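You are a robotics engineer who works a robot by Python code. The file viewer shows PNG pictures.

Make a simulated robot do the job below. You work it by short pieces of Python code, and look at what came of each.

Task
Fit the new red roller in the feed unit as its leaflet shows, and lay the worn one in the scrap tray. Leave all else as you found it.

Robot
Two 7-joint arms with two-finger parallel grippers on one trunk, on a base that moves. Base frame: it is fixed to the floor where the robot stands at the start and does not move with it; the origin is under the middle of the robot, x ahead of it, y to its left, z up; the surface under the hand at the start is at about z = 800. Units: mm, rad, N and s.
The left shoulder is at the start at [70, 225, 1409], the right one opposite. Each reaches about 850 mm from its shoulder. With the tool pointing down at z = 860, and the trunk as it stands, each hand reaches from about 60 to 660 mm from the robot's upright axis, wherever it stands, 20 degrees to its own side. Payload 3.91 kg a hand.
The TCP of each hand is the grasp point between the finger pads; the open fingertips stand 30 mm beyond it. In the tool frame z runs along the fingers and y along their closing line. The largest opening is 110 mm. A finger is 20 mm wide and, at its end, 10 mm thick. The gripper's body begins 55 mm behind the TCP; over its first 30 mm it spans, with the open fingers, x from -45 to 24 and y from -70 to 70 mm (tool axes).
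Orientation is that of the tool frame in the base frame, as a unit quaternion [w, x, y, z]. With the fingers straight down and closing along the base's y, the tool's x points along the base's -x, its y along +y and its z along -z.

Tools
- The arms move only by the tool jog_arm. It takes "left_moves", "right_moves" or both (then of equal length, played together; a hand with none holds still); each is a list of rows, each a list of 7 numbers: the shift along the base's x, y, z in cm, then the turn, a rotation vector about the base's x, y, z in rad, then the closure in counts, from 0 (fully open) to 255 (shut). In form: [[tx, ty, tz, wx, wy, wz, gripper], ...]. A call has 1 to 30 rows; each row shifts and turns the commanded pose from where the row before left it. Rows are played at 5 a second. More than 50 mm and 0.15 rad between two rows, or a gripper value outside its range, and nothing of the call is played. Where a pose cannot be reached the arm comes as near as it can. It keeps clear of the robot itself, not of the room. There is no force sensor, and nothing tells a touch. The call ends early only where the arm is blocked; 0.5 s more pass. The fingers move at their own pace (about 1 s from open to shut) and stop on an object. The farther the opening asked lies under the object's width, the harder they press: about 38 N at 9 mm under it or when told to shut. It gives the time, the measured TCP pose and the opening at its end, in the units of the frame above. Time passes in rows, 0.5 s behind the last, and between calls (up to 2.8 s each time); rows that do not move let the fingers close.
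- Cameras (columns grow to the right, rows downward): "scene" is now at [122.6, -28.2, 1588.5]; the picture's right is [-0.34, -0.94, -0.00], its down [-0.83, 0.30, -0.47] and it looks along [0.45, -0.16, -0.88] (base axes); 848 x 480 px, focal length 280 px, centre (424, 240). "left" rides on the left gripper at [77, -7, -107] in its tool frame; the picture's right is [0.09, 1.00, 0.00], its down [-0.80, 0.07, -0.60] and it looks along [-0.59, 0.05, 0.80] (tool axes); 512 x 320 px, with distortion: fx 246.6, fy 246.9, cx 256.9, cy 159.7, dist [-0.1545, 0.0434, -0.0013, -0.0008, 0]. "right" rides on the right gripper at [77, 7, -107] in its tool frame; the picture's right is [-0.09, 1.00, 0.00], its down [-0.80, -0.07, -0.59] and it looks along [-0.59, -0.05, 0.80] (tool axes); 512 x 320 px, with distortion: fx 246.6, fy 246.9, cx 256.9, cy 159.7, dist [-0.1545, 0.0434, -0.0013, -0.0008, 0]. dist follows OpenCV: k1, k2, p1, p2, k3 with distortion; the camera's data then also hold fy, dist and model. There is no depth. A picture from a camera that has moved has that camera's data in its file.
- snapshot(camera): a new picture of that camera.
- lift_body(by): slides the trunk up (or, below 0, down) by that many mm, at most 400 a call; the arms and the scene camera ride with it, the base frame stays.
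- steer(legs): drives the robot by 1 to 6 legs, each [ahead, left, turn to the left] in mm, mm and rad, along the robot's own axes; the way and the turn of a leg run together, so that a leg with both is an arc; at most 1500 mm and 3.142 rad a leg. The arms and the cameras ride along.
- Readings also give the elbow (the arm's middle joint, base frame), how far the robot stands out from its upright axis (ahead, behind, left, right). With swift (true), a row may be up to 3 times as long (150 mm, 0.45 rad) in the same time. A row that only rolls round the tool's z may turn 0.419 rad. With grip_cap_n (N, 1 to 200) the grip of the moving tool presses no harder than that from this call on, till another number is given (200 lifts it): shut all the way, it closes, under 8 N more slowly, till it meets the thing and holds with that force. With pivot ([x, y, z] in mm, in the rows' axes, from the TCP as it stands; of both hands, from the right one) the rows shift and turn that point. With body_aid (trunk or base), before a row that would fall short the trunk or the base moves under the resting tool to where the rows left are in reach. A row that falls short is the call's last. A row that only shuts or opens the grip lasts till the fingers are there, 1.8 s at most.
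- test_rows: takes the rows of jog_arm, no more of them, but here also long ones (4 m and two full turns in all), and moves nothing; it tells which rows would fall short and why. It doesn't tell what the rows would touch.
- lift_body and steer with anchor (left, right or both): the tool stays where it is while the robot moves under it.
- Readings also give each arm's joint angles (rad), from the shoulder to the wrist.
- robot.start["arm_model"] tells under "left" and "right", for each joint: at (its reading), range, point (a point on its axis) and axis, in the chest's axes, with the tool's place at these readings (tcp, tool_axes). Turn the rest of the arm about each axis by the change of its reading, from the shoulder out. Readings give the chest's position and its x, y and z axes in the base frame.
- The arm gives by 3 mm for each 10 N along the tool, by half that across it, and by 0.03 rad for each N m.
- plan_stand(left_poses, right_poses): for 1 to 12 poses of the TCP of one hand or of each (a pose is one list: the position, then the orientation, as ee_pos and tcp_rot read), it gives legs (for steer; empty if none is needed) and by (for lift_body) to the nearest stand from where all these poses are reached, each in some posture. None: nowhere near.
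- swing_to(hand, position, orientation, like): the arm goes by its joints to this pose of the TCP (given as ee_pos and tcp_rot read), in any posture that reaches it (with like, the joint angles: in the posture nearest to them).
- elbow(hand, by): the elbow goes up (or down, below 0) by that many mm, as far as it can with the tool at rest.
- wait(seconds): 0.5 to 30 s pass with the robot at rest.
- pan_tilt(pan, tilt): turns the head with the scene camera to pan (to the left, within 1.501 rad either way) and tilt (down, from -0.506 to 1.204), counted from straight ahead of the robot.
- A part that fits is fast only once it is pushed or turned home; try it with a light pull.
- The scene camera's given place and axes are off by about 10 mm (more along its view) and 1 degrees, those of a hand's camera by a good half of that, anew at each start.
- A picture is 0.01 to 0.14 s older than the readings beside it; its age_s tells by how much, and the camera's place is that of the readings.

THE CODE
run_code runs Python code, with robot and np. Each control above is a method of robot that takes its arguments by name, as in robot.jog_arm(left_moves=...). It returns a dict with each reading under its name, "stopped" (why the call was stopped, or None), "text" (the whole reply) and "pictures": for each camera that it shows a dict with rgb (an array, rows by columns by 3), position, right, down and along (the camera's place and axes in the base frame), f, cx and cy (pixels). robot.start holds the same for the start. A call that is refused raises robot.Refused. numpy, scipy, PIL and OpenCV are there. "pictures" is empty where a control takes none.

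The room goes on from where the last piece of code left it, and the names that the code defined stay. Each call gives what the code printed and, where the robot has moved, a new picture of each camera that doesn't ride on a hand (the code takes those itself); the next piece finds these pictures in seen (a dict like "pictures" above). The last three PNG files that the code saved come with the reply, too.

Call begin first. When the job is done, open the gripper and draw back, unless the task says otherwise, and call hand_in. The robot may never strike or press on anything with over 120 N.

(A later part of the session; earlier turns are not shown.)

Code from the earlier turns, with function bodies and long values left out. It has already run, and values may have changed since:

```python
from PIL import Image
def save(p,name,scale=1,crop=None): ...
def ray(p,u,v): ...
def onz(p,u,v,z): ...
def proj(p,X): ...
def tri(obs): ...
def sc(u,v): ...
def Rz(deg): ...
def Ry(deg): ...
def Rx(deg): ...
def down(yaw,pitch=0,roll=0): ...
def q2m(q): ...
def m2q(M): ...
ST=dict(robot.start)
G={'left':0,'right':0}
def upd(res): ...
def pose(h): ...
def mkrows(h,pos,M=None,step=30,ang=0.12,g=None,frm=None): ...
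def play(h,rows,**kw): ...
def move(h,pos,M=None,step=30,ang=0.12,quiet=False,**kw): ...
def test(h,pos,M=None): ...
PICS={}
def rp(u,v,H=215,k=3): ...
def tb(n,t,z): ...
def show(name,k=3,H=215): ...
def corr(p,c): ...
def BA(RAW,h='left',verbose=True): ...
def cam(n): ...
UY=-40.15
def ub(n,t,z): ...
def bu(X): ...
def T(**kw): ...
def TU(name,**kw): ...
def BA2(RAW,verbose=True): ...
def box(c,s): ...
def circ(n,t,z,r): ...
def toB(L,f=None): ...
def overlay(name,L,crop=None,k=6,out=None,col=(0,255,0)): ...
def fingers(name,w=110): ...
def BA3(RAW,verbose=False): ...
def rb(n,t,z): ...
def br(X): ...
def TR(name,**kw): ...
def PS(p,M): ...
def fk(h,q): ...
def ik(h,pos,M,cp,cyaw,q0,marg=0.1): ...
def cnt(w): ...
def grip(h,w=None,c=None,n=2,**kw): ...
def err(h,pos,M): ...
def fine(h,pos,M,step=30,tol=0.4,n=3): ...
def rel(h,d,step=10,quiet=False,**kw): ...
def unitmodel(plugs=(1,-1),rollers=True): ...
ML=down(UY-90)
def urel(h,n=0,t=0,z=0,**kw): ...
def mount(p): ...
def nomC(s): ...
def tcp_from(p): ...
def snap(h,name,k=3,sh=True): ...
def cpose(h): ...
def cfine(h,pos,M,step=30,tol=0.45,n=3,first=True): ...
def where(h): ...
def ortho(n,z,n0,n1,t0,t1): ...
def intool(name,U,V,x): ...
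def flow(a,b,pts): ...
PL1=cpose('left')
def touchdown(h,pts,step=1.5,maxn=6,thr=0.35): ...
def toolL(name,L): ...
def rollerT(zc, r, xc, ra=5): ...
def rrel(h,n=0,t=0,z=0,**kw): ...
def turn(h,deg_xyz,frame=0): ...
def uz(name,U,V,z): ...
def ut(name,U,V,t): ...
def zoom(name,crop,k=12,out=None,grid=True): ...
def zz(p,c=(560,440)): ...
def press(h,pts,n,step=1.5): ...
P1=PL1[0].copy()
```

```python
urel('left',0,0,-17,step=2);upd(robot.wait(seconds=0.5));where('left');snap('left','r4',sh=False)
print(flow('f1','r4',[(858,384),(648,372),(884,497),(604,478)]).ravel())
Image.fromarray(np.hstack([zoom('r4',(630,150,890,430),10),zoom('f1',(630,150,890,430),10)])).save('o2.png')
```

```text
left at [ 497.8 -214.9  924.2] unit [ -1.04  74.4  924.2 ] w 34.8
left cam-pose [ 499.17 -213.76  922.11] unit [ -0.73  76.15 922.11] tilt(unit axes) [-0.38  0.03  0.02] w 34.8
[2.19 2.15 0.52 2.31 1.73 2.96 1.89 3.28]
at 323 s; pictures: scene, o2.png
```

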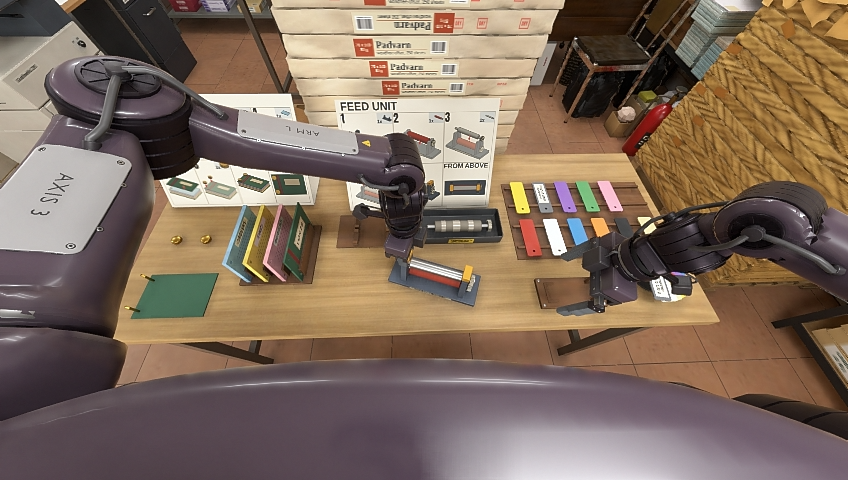

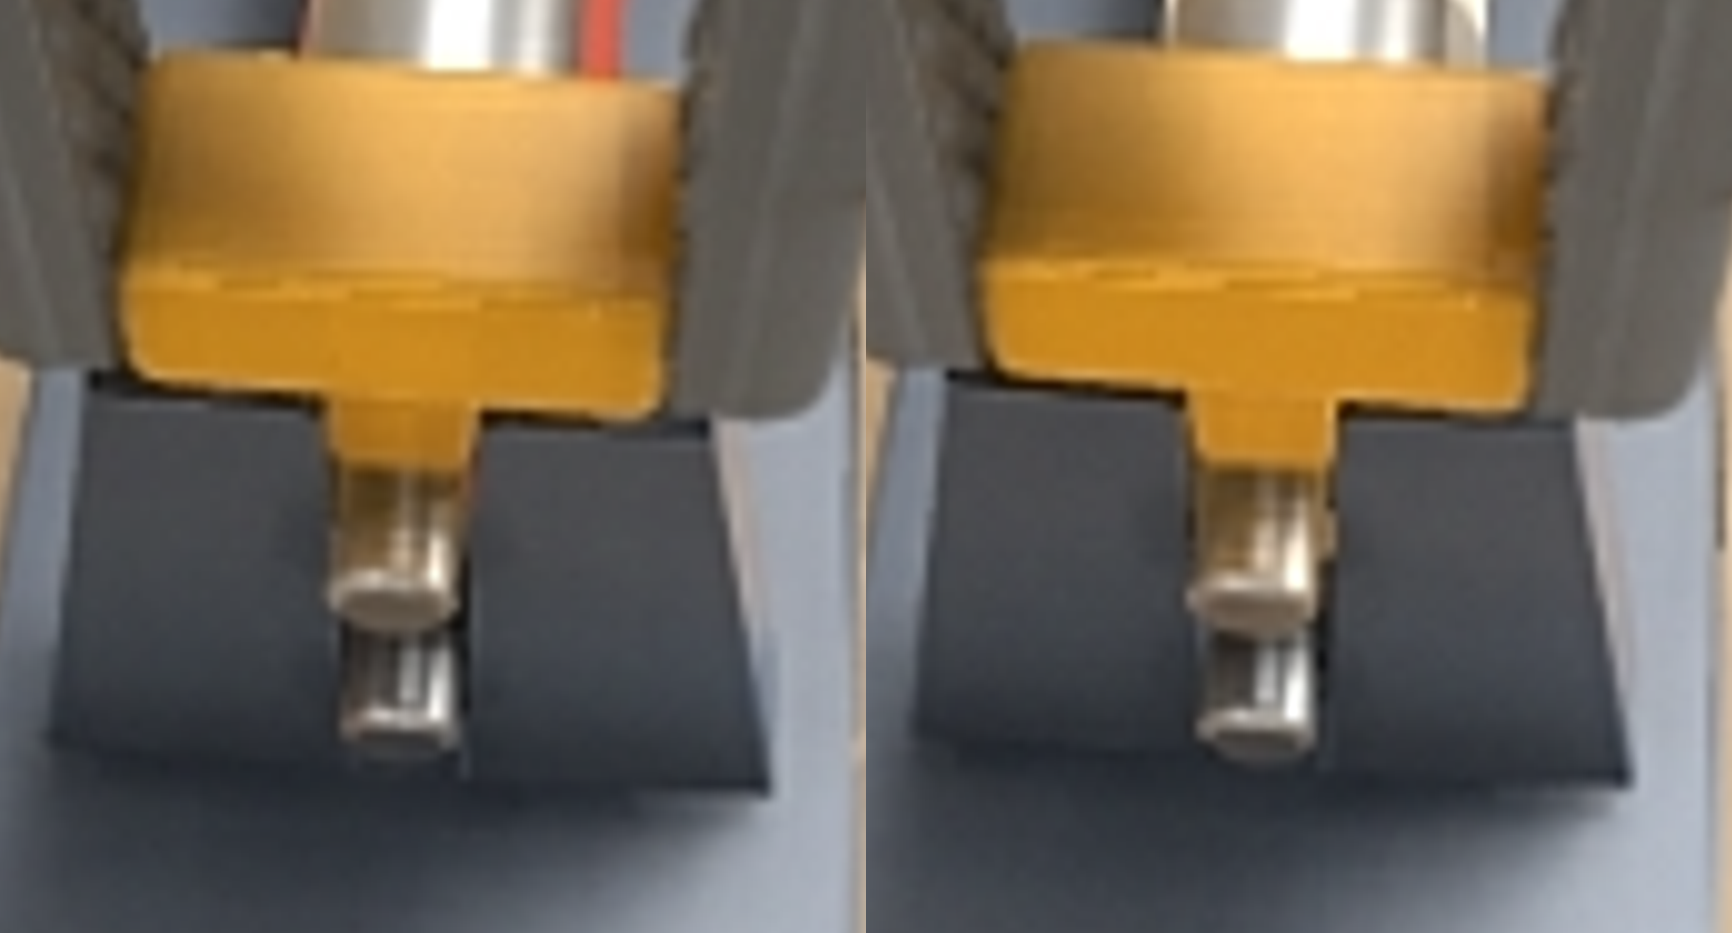

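```python
press('left',[(858,384),(884,497),(518,426),(170,340),(460,285)],6)
snap('left','r5',sh=False)
print('vs original',flow('f0','r5',[(860,380),(645,368),(886,497)]).ravel())
Image.fromarray(np.hstack([zoom('r5',(630,150,890,430),10),zoom('f0',(630,150,890,430),10)])).save('o2.png')
```

```text
922.4 921.7 [ 0.38 -1.17  0.68 -0.75 -0.84 -0.63 -2.02 -1.1  -1.12 -1.18] 1.44
921.0 920.7 [ 0.81 -1.28  0.66 -1.29 -1.64 -1.49 -2.98 -1.96 -1.54 -3.01] 2.42
919.9 919.7 [-0.21 -6.03 -0.47 -6.38  1.06 -5.25  1.9  -5.32  0.93 -5.07] 5.72
919.9 919.7 [ 0.1   0.22 -0.06  0.12 -0.19 -0.24 -0.24  0.02  0.01 -0.03] 0.19
920.0 919.7 [ 0.05 -0.23  0.09 -0.07  0.26  0.17  0.52  0.05  0.05  0.17] 0.27
919.9 919.7 [-0.18  0.14  0.07  0.1  -0.02 -0.05  0.15 -0.11  0.3  -0.16] 0.19
vs original [-0.19 -1.15  1.74 -1.12 -0.21 -2.37]
at 329 s; pictures: scene, o2.png
```

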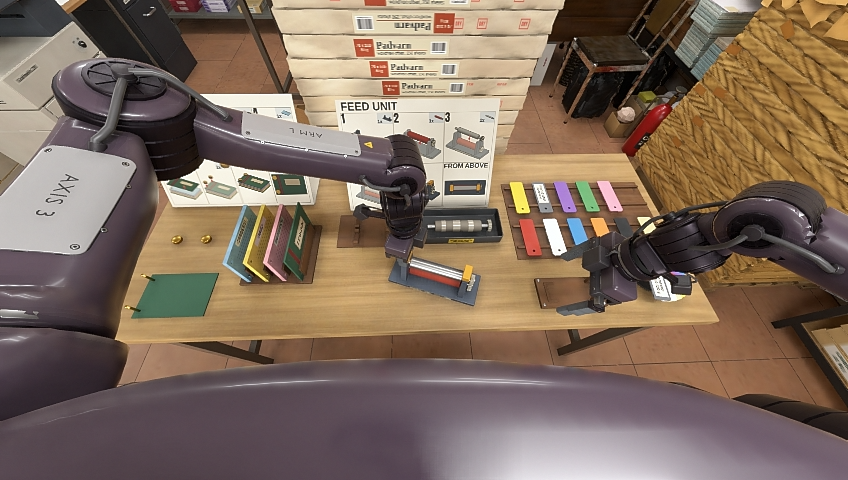

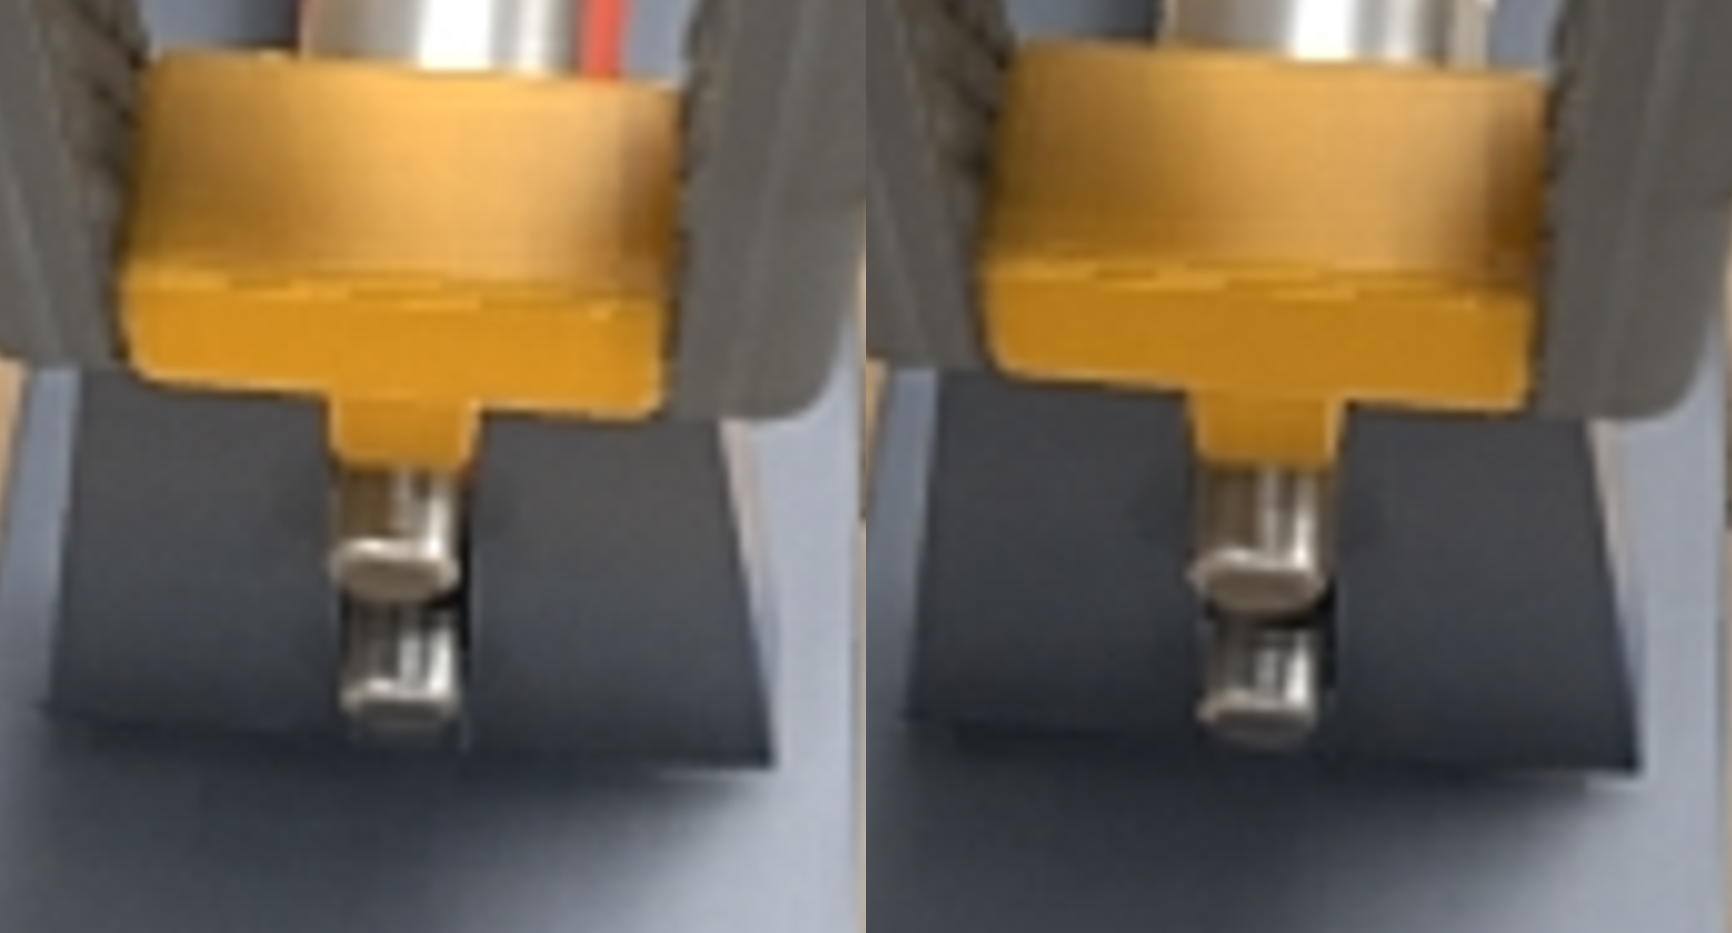

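```python
rel('left',[0,0,4.0]);grip('left',w=41,n=4);grip('left',w=64,n=3)
rel('left',[0,0,40],step=10);G['left']=0
move('left',ub(0,110,975),ML)
cfine('left',PICS['c2']['tcp'][0],PICS['c2']['tcp'][1],tol=1,n=2);upd(robot.wait(seconds=0.5));snap('left','s1',sh=False)
cfine('right',PICS['d2']['tcp'][0],PICS['d2']['tcp'][1],tol=1,n=2);upd(robot.wait(seconds=0.5));snap('right','s2',sh=False)
Image.fromarray(np.hstack([zoom('s1',(540,0,860,530),7),zoom('c2',(540,0,860,530),7)])).save('o1.png')
Image.fromarray(np.hstack([zoom('s2',(600,0,920,530),7),zoom('d2',(600,0,920,530),7)])).save('o2.png')
```

```text
left at [ 498.7 -213.8  919.7] unit [ -1.06  75.82 919.7 ] w 34.8
left width 41.0 at [ 499.1 -215.8  918.1]
left width 64.0 at [ 499.  -215.7  918. ]
left at [ 497.5 -213.8  958.6] unit [ -1.98  75.04 958.6 ] w 64.0
left at [ 522.1 -189.6  975.2] err [ 0.55 -1.24  0.2 ] rot err deg [ 0.25 -0.26 -0.05] w 109.9
left cam-pose unit [-19.06 124.55 945.14] err [-0.49  0.81  0.35] rot [-0.21  0.02  0.02] w 109.9 it 2
right cam-pose unit [   4.19 -142.31  944.72] err [ 1.91 -1.75  1.54] rot [-0.15 -0.04 -0.05] w 110.0 it 2
at 340 s; pictures: scene, o1.png, o2.png
```

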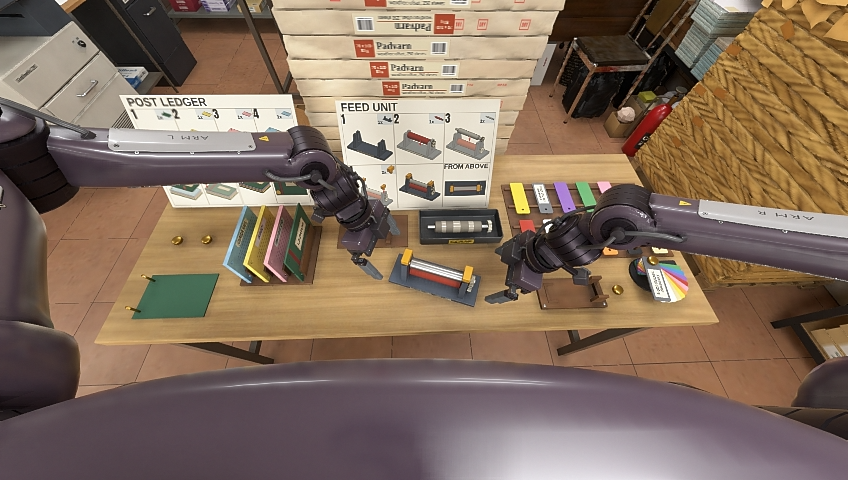

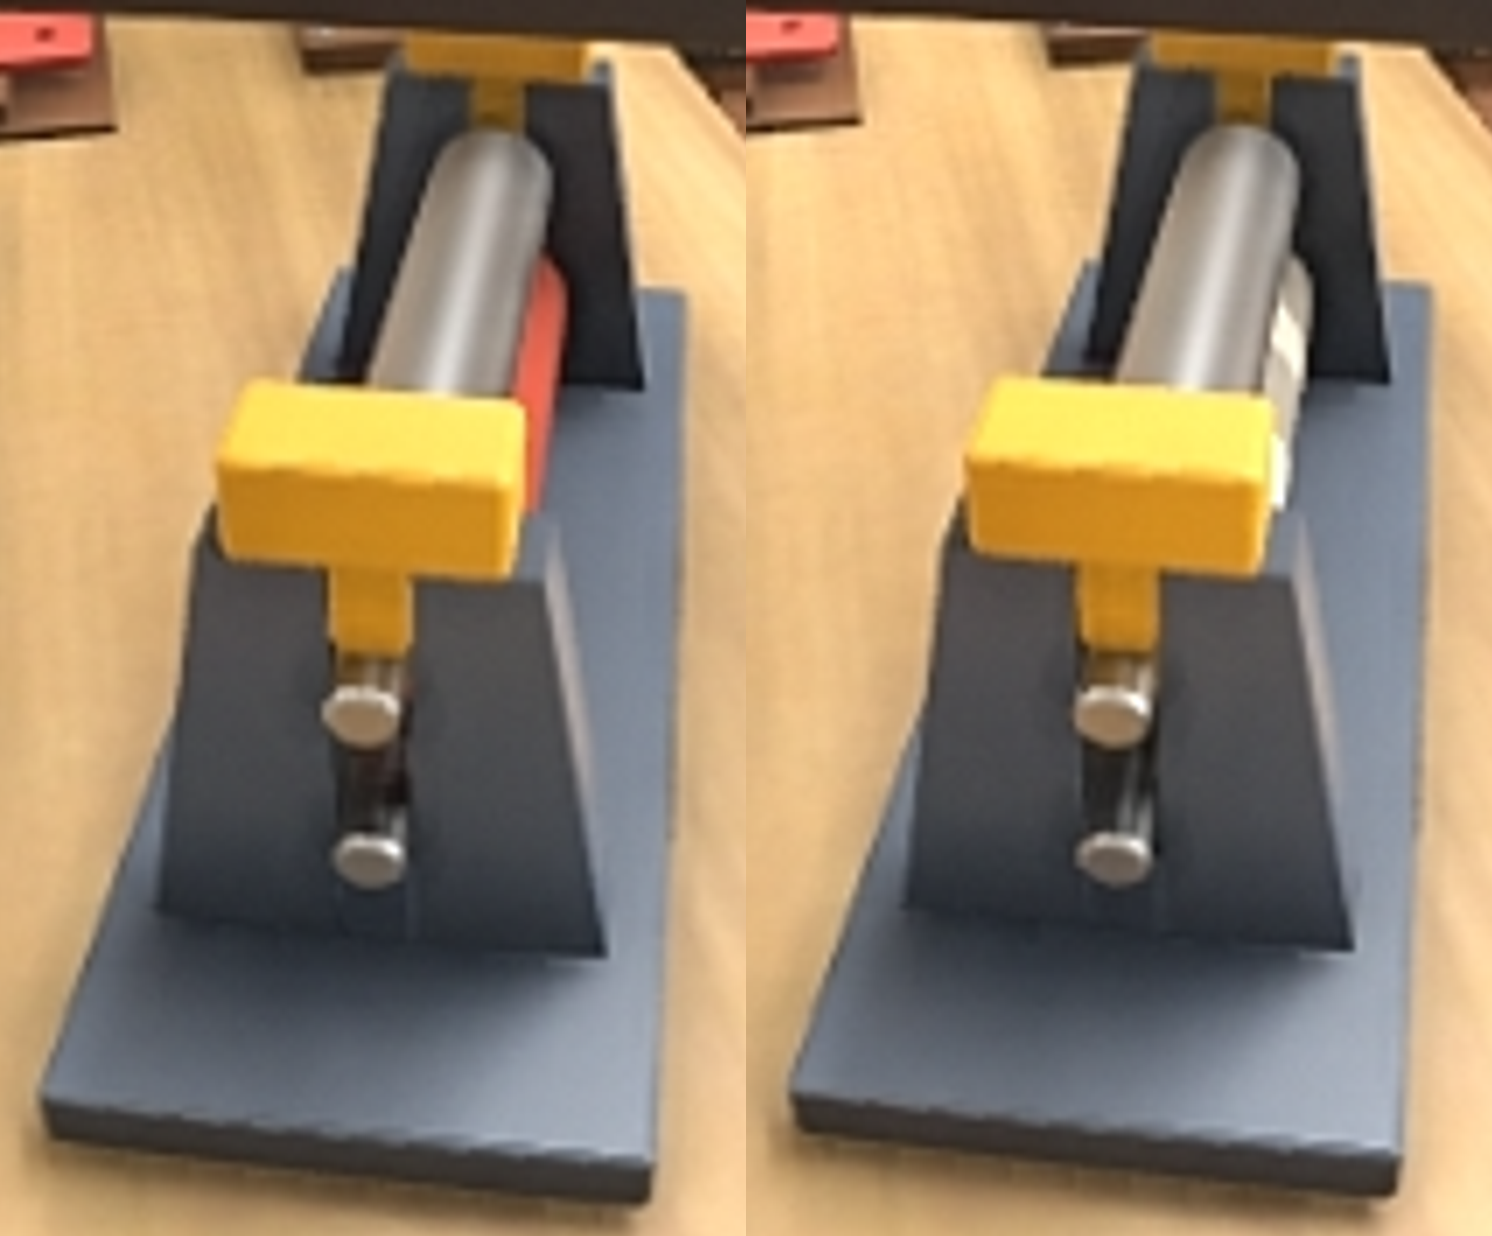

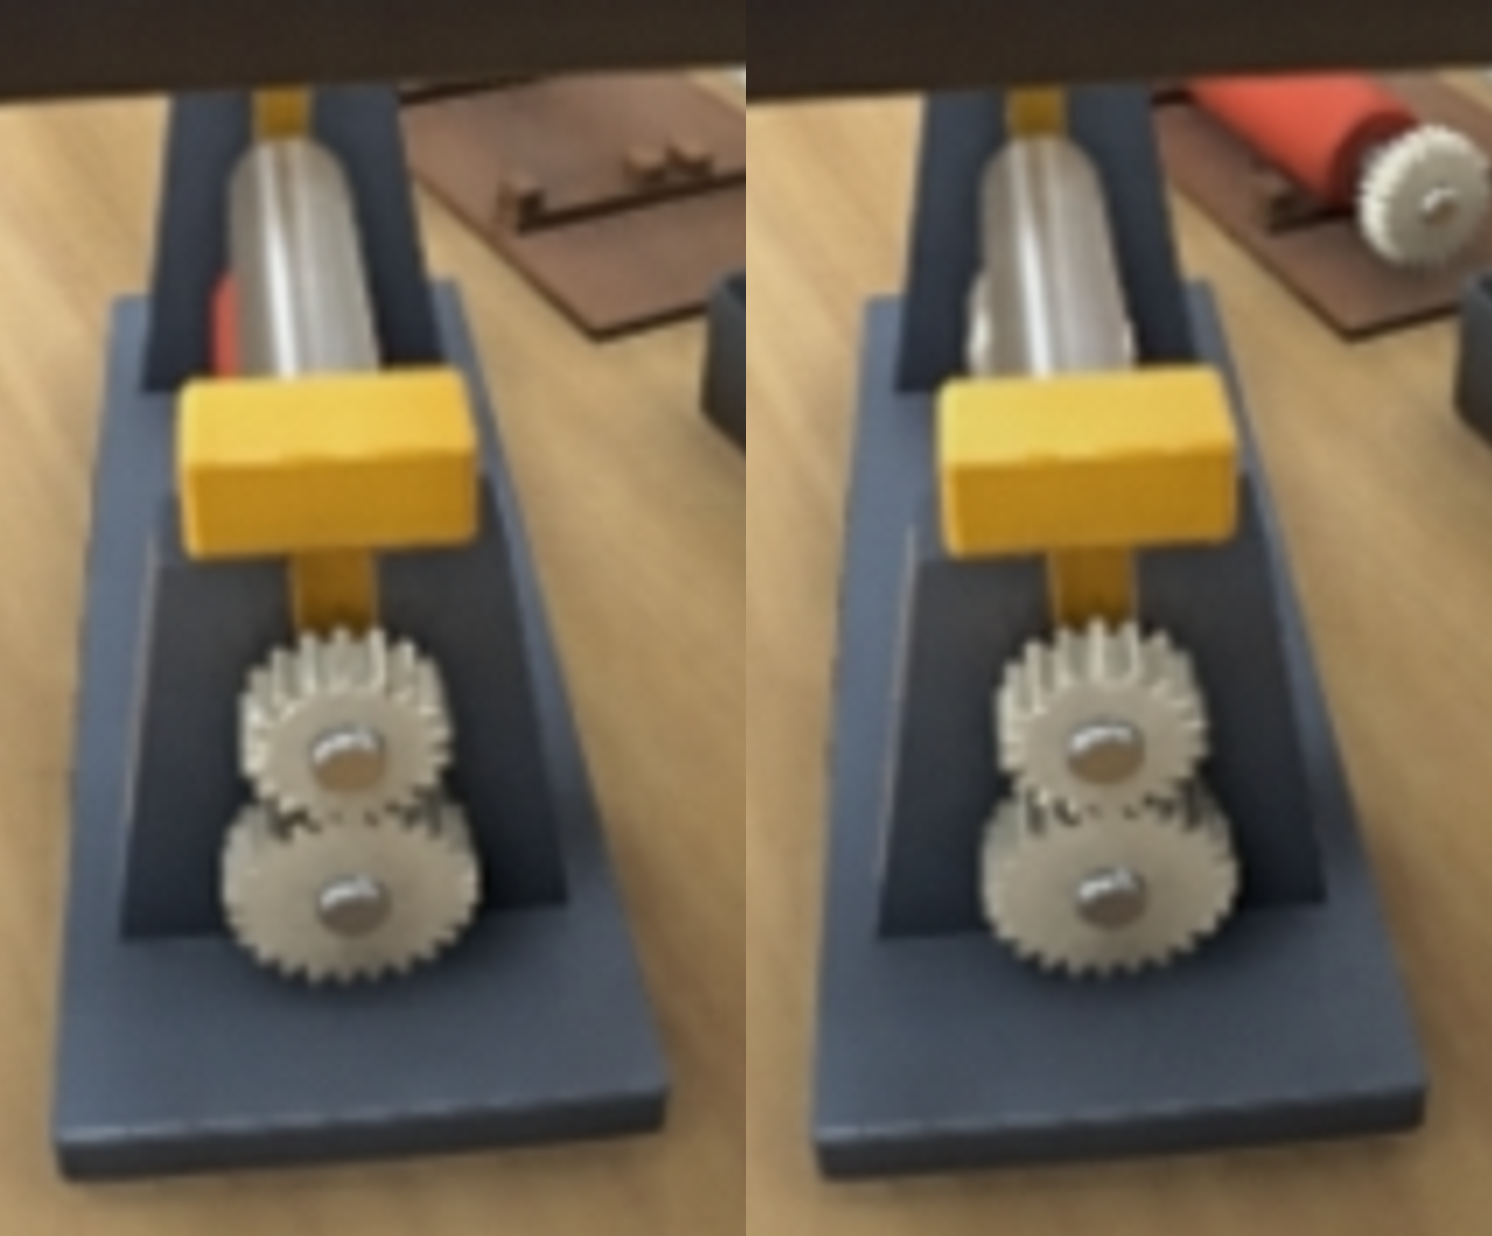

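```python
rel('left',[0,0,70],step=25);rel('right',[0,0,70],step=25)
move('left',tb(480,230,1100),down(UY-90,10))
move('right',tb(470,-330,1100),down(UY+90,10))
upd(robot.wait(seconds=2))
p=robot.snapshot(camera='scene')['pictures']['scene']
save(p,'s.png',6,(325,90,525,320))
print(ST['left_grip_width'],ST['right_grip_width'])
```

```text
left at [ 515.4 -165.5 1017. ] unit [ -19.44  123.5  1017.  ] w 109.9
right at [ 359.4 -382.  1015.1] unit [   0.92 -142.57 1015.1 ] w 110.0
left at [ 530.2   42.4 1099.4] err [-0.34 -0.31 -0.6 ] rot err deg [ 0.5  -0.02  0.22] w 109.9
right at [ 321.2 -475.6 1102.5] err [0.68 0.91 2.5 ] rot err deg [ 0.18 -0.29 -0.08] w 110.0
109.9 110.0
at 349 s; pictures: scene, s.png
```

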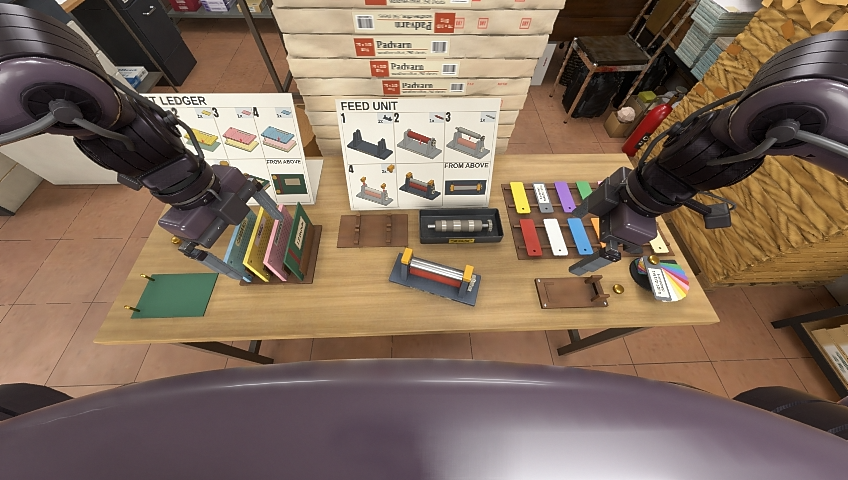

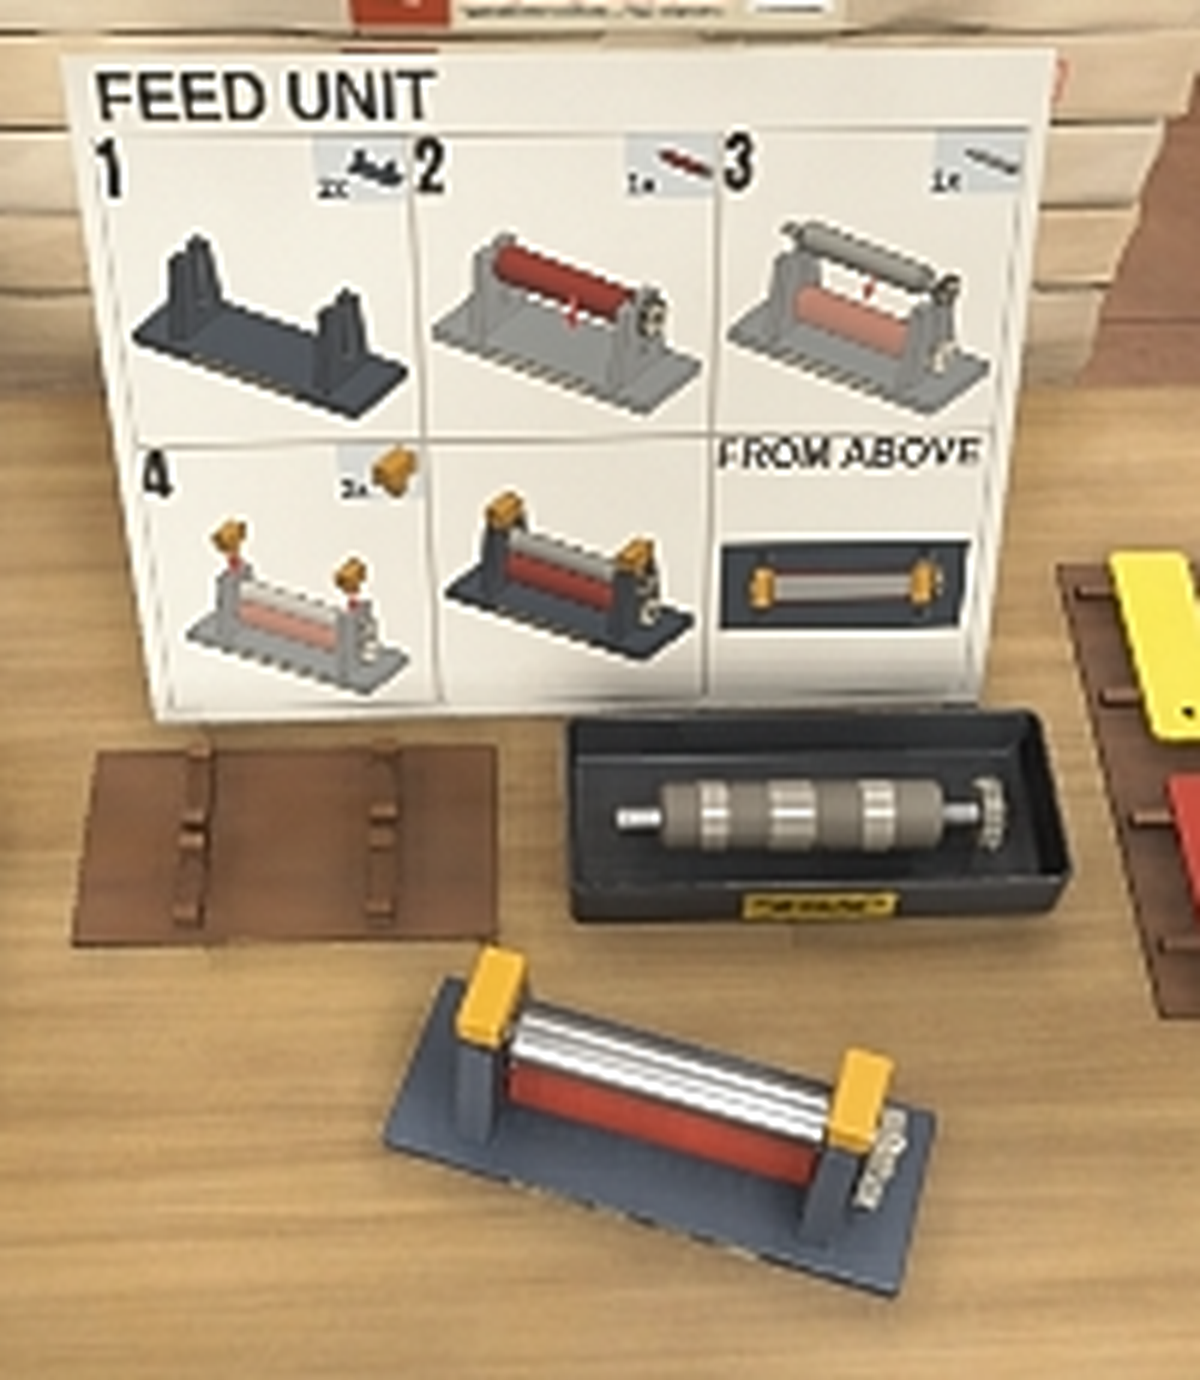

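Request:
hand_in()

```text
Handed in.
```

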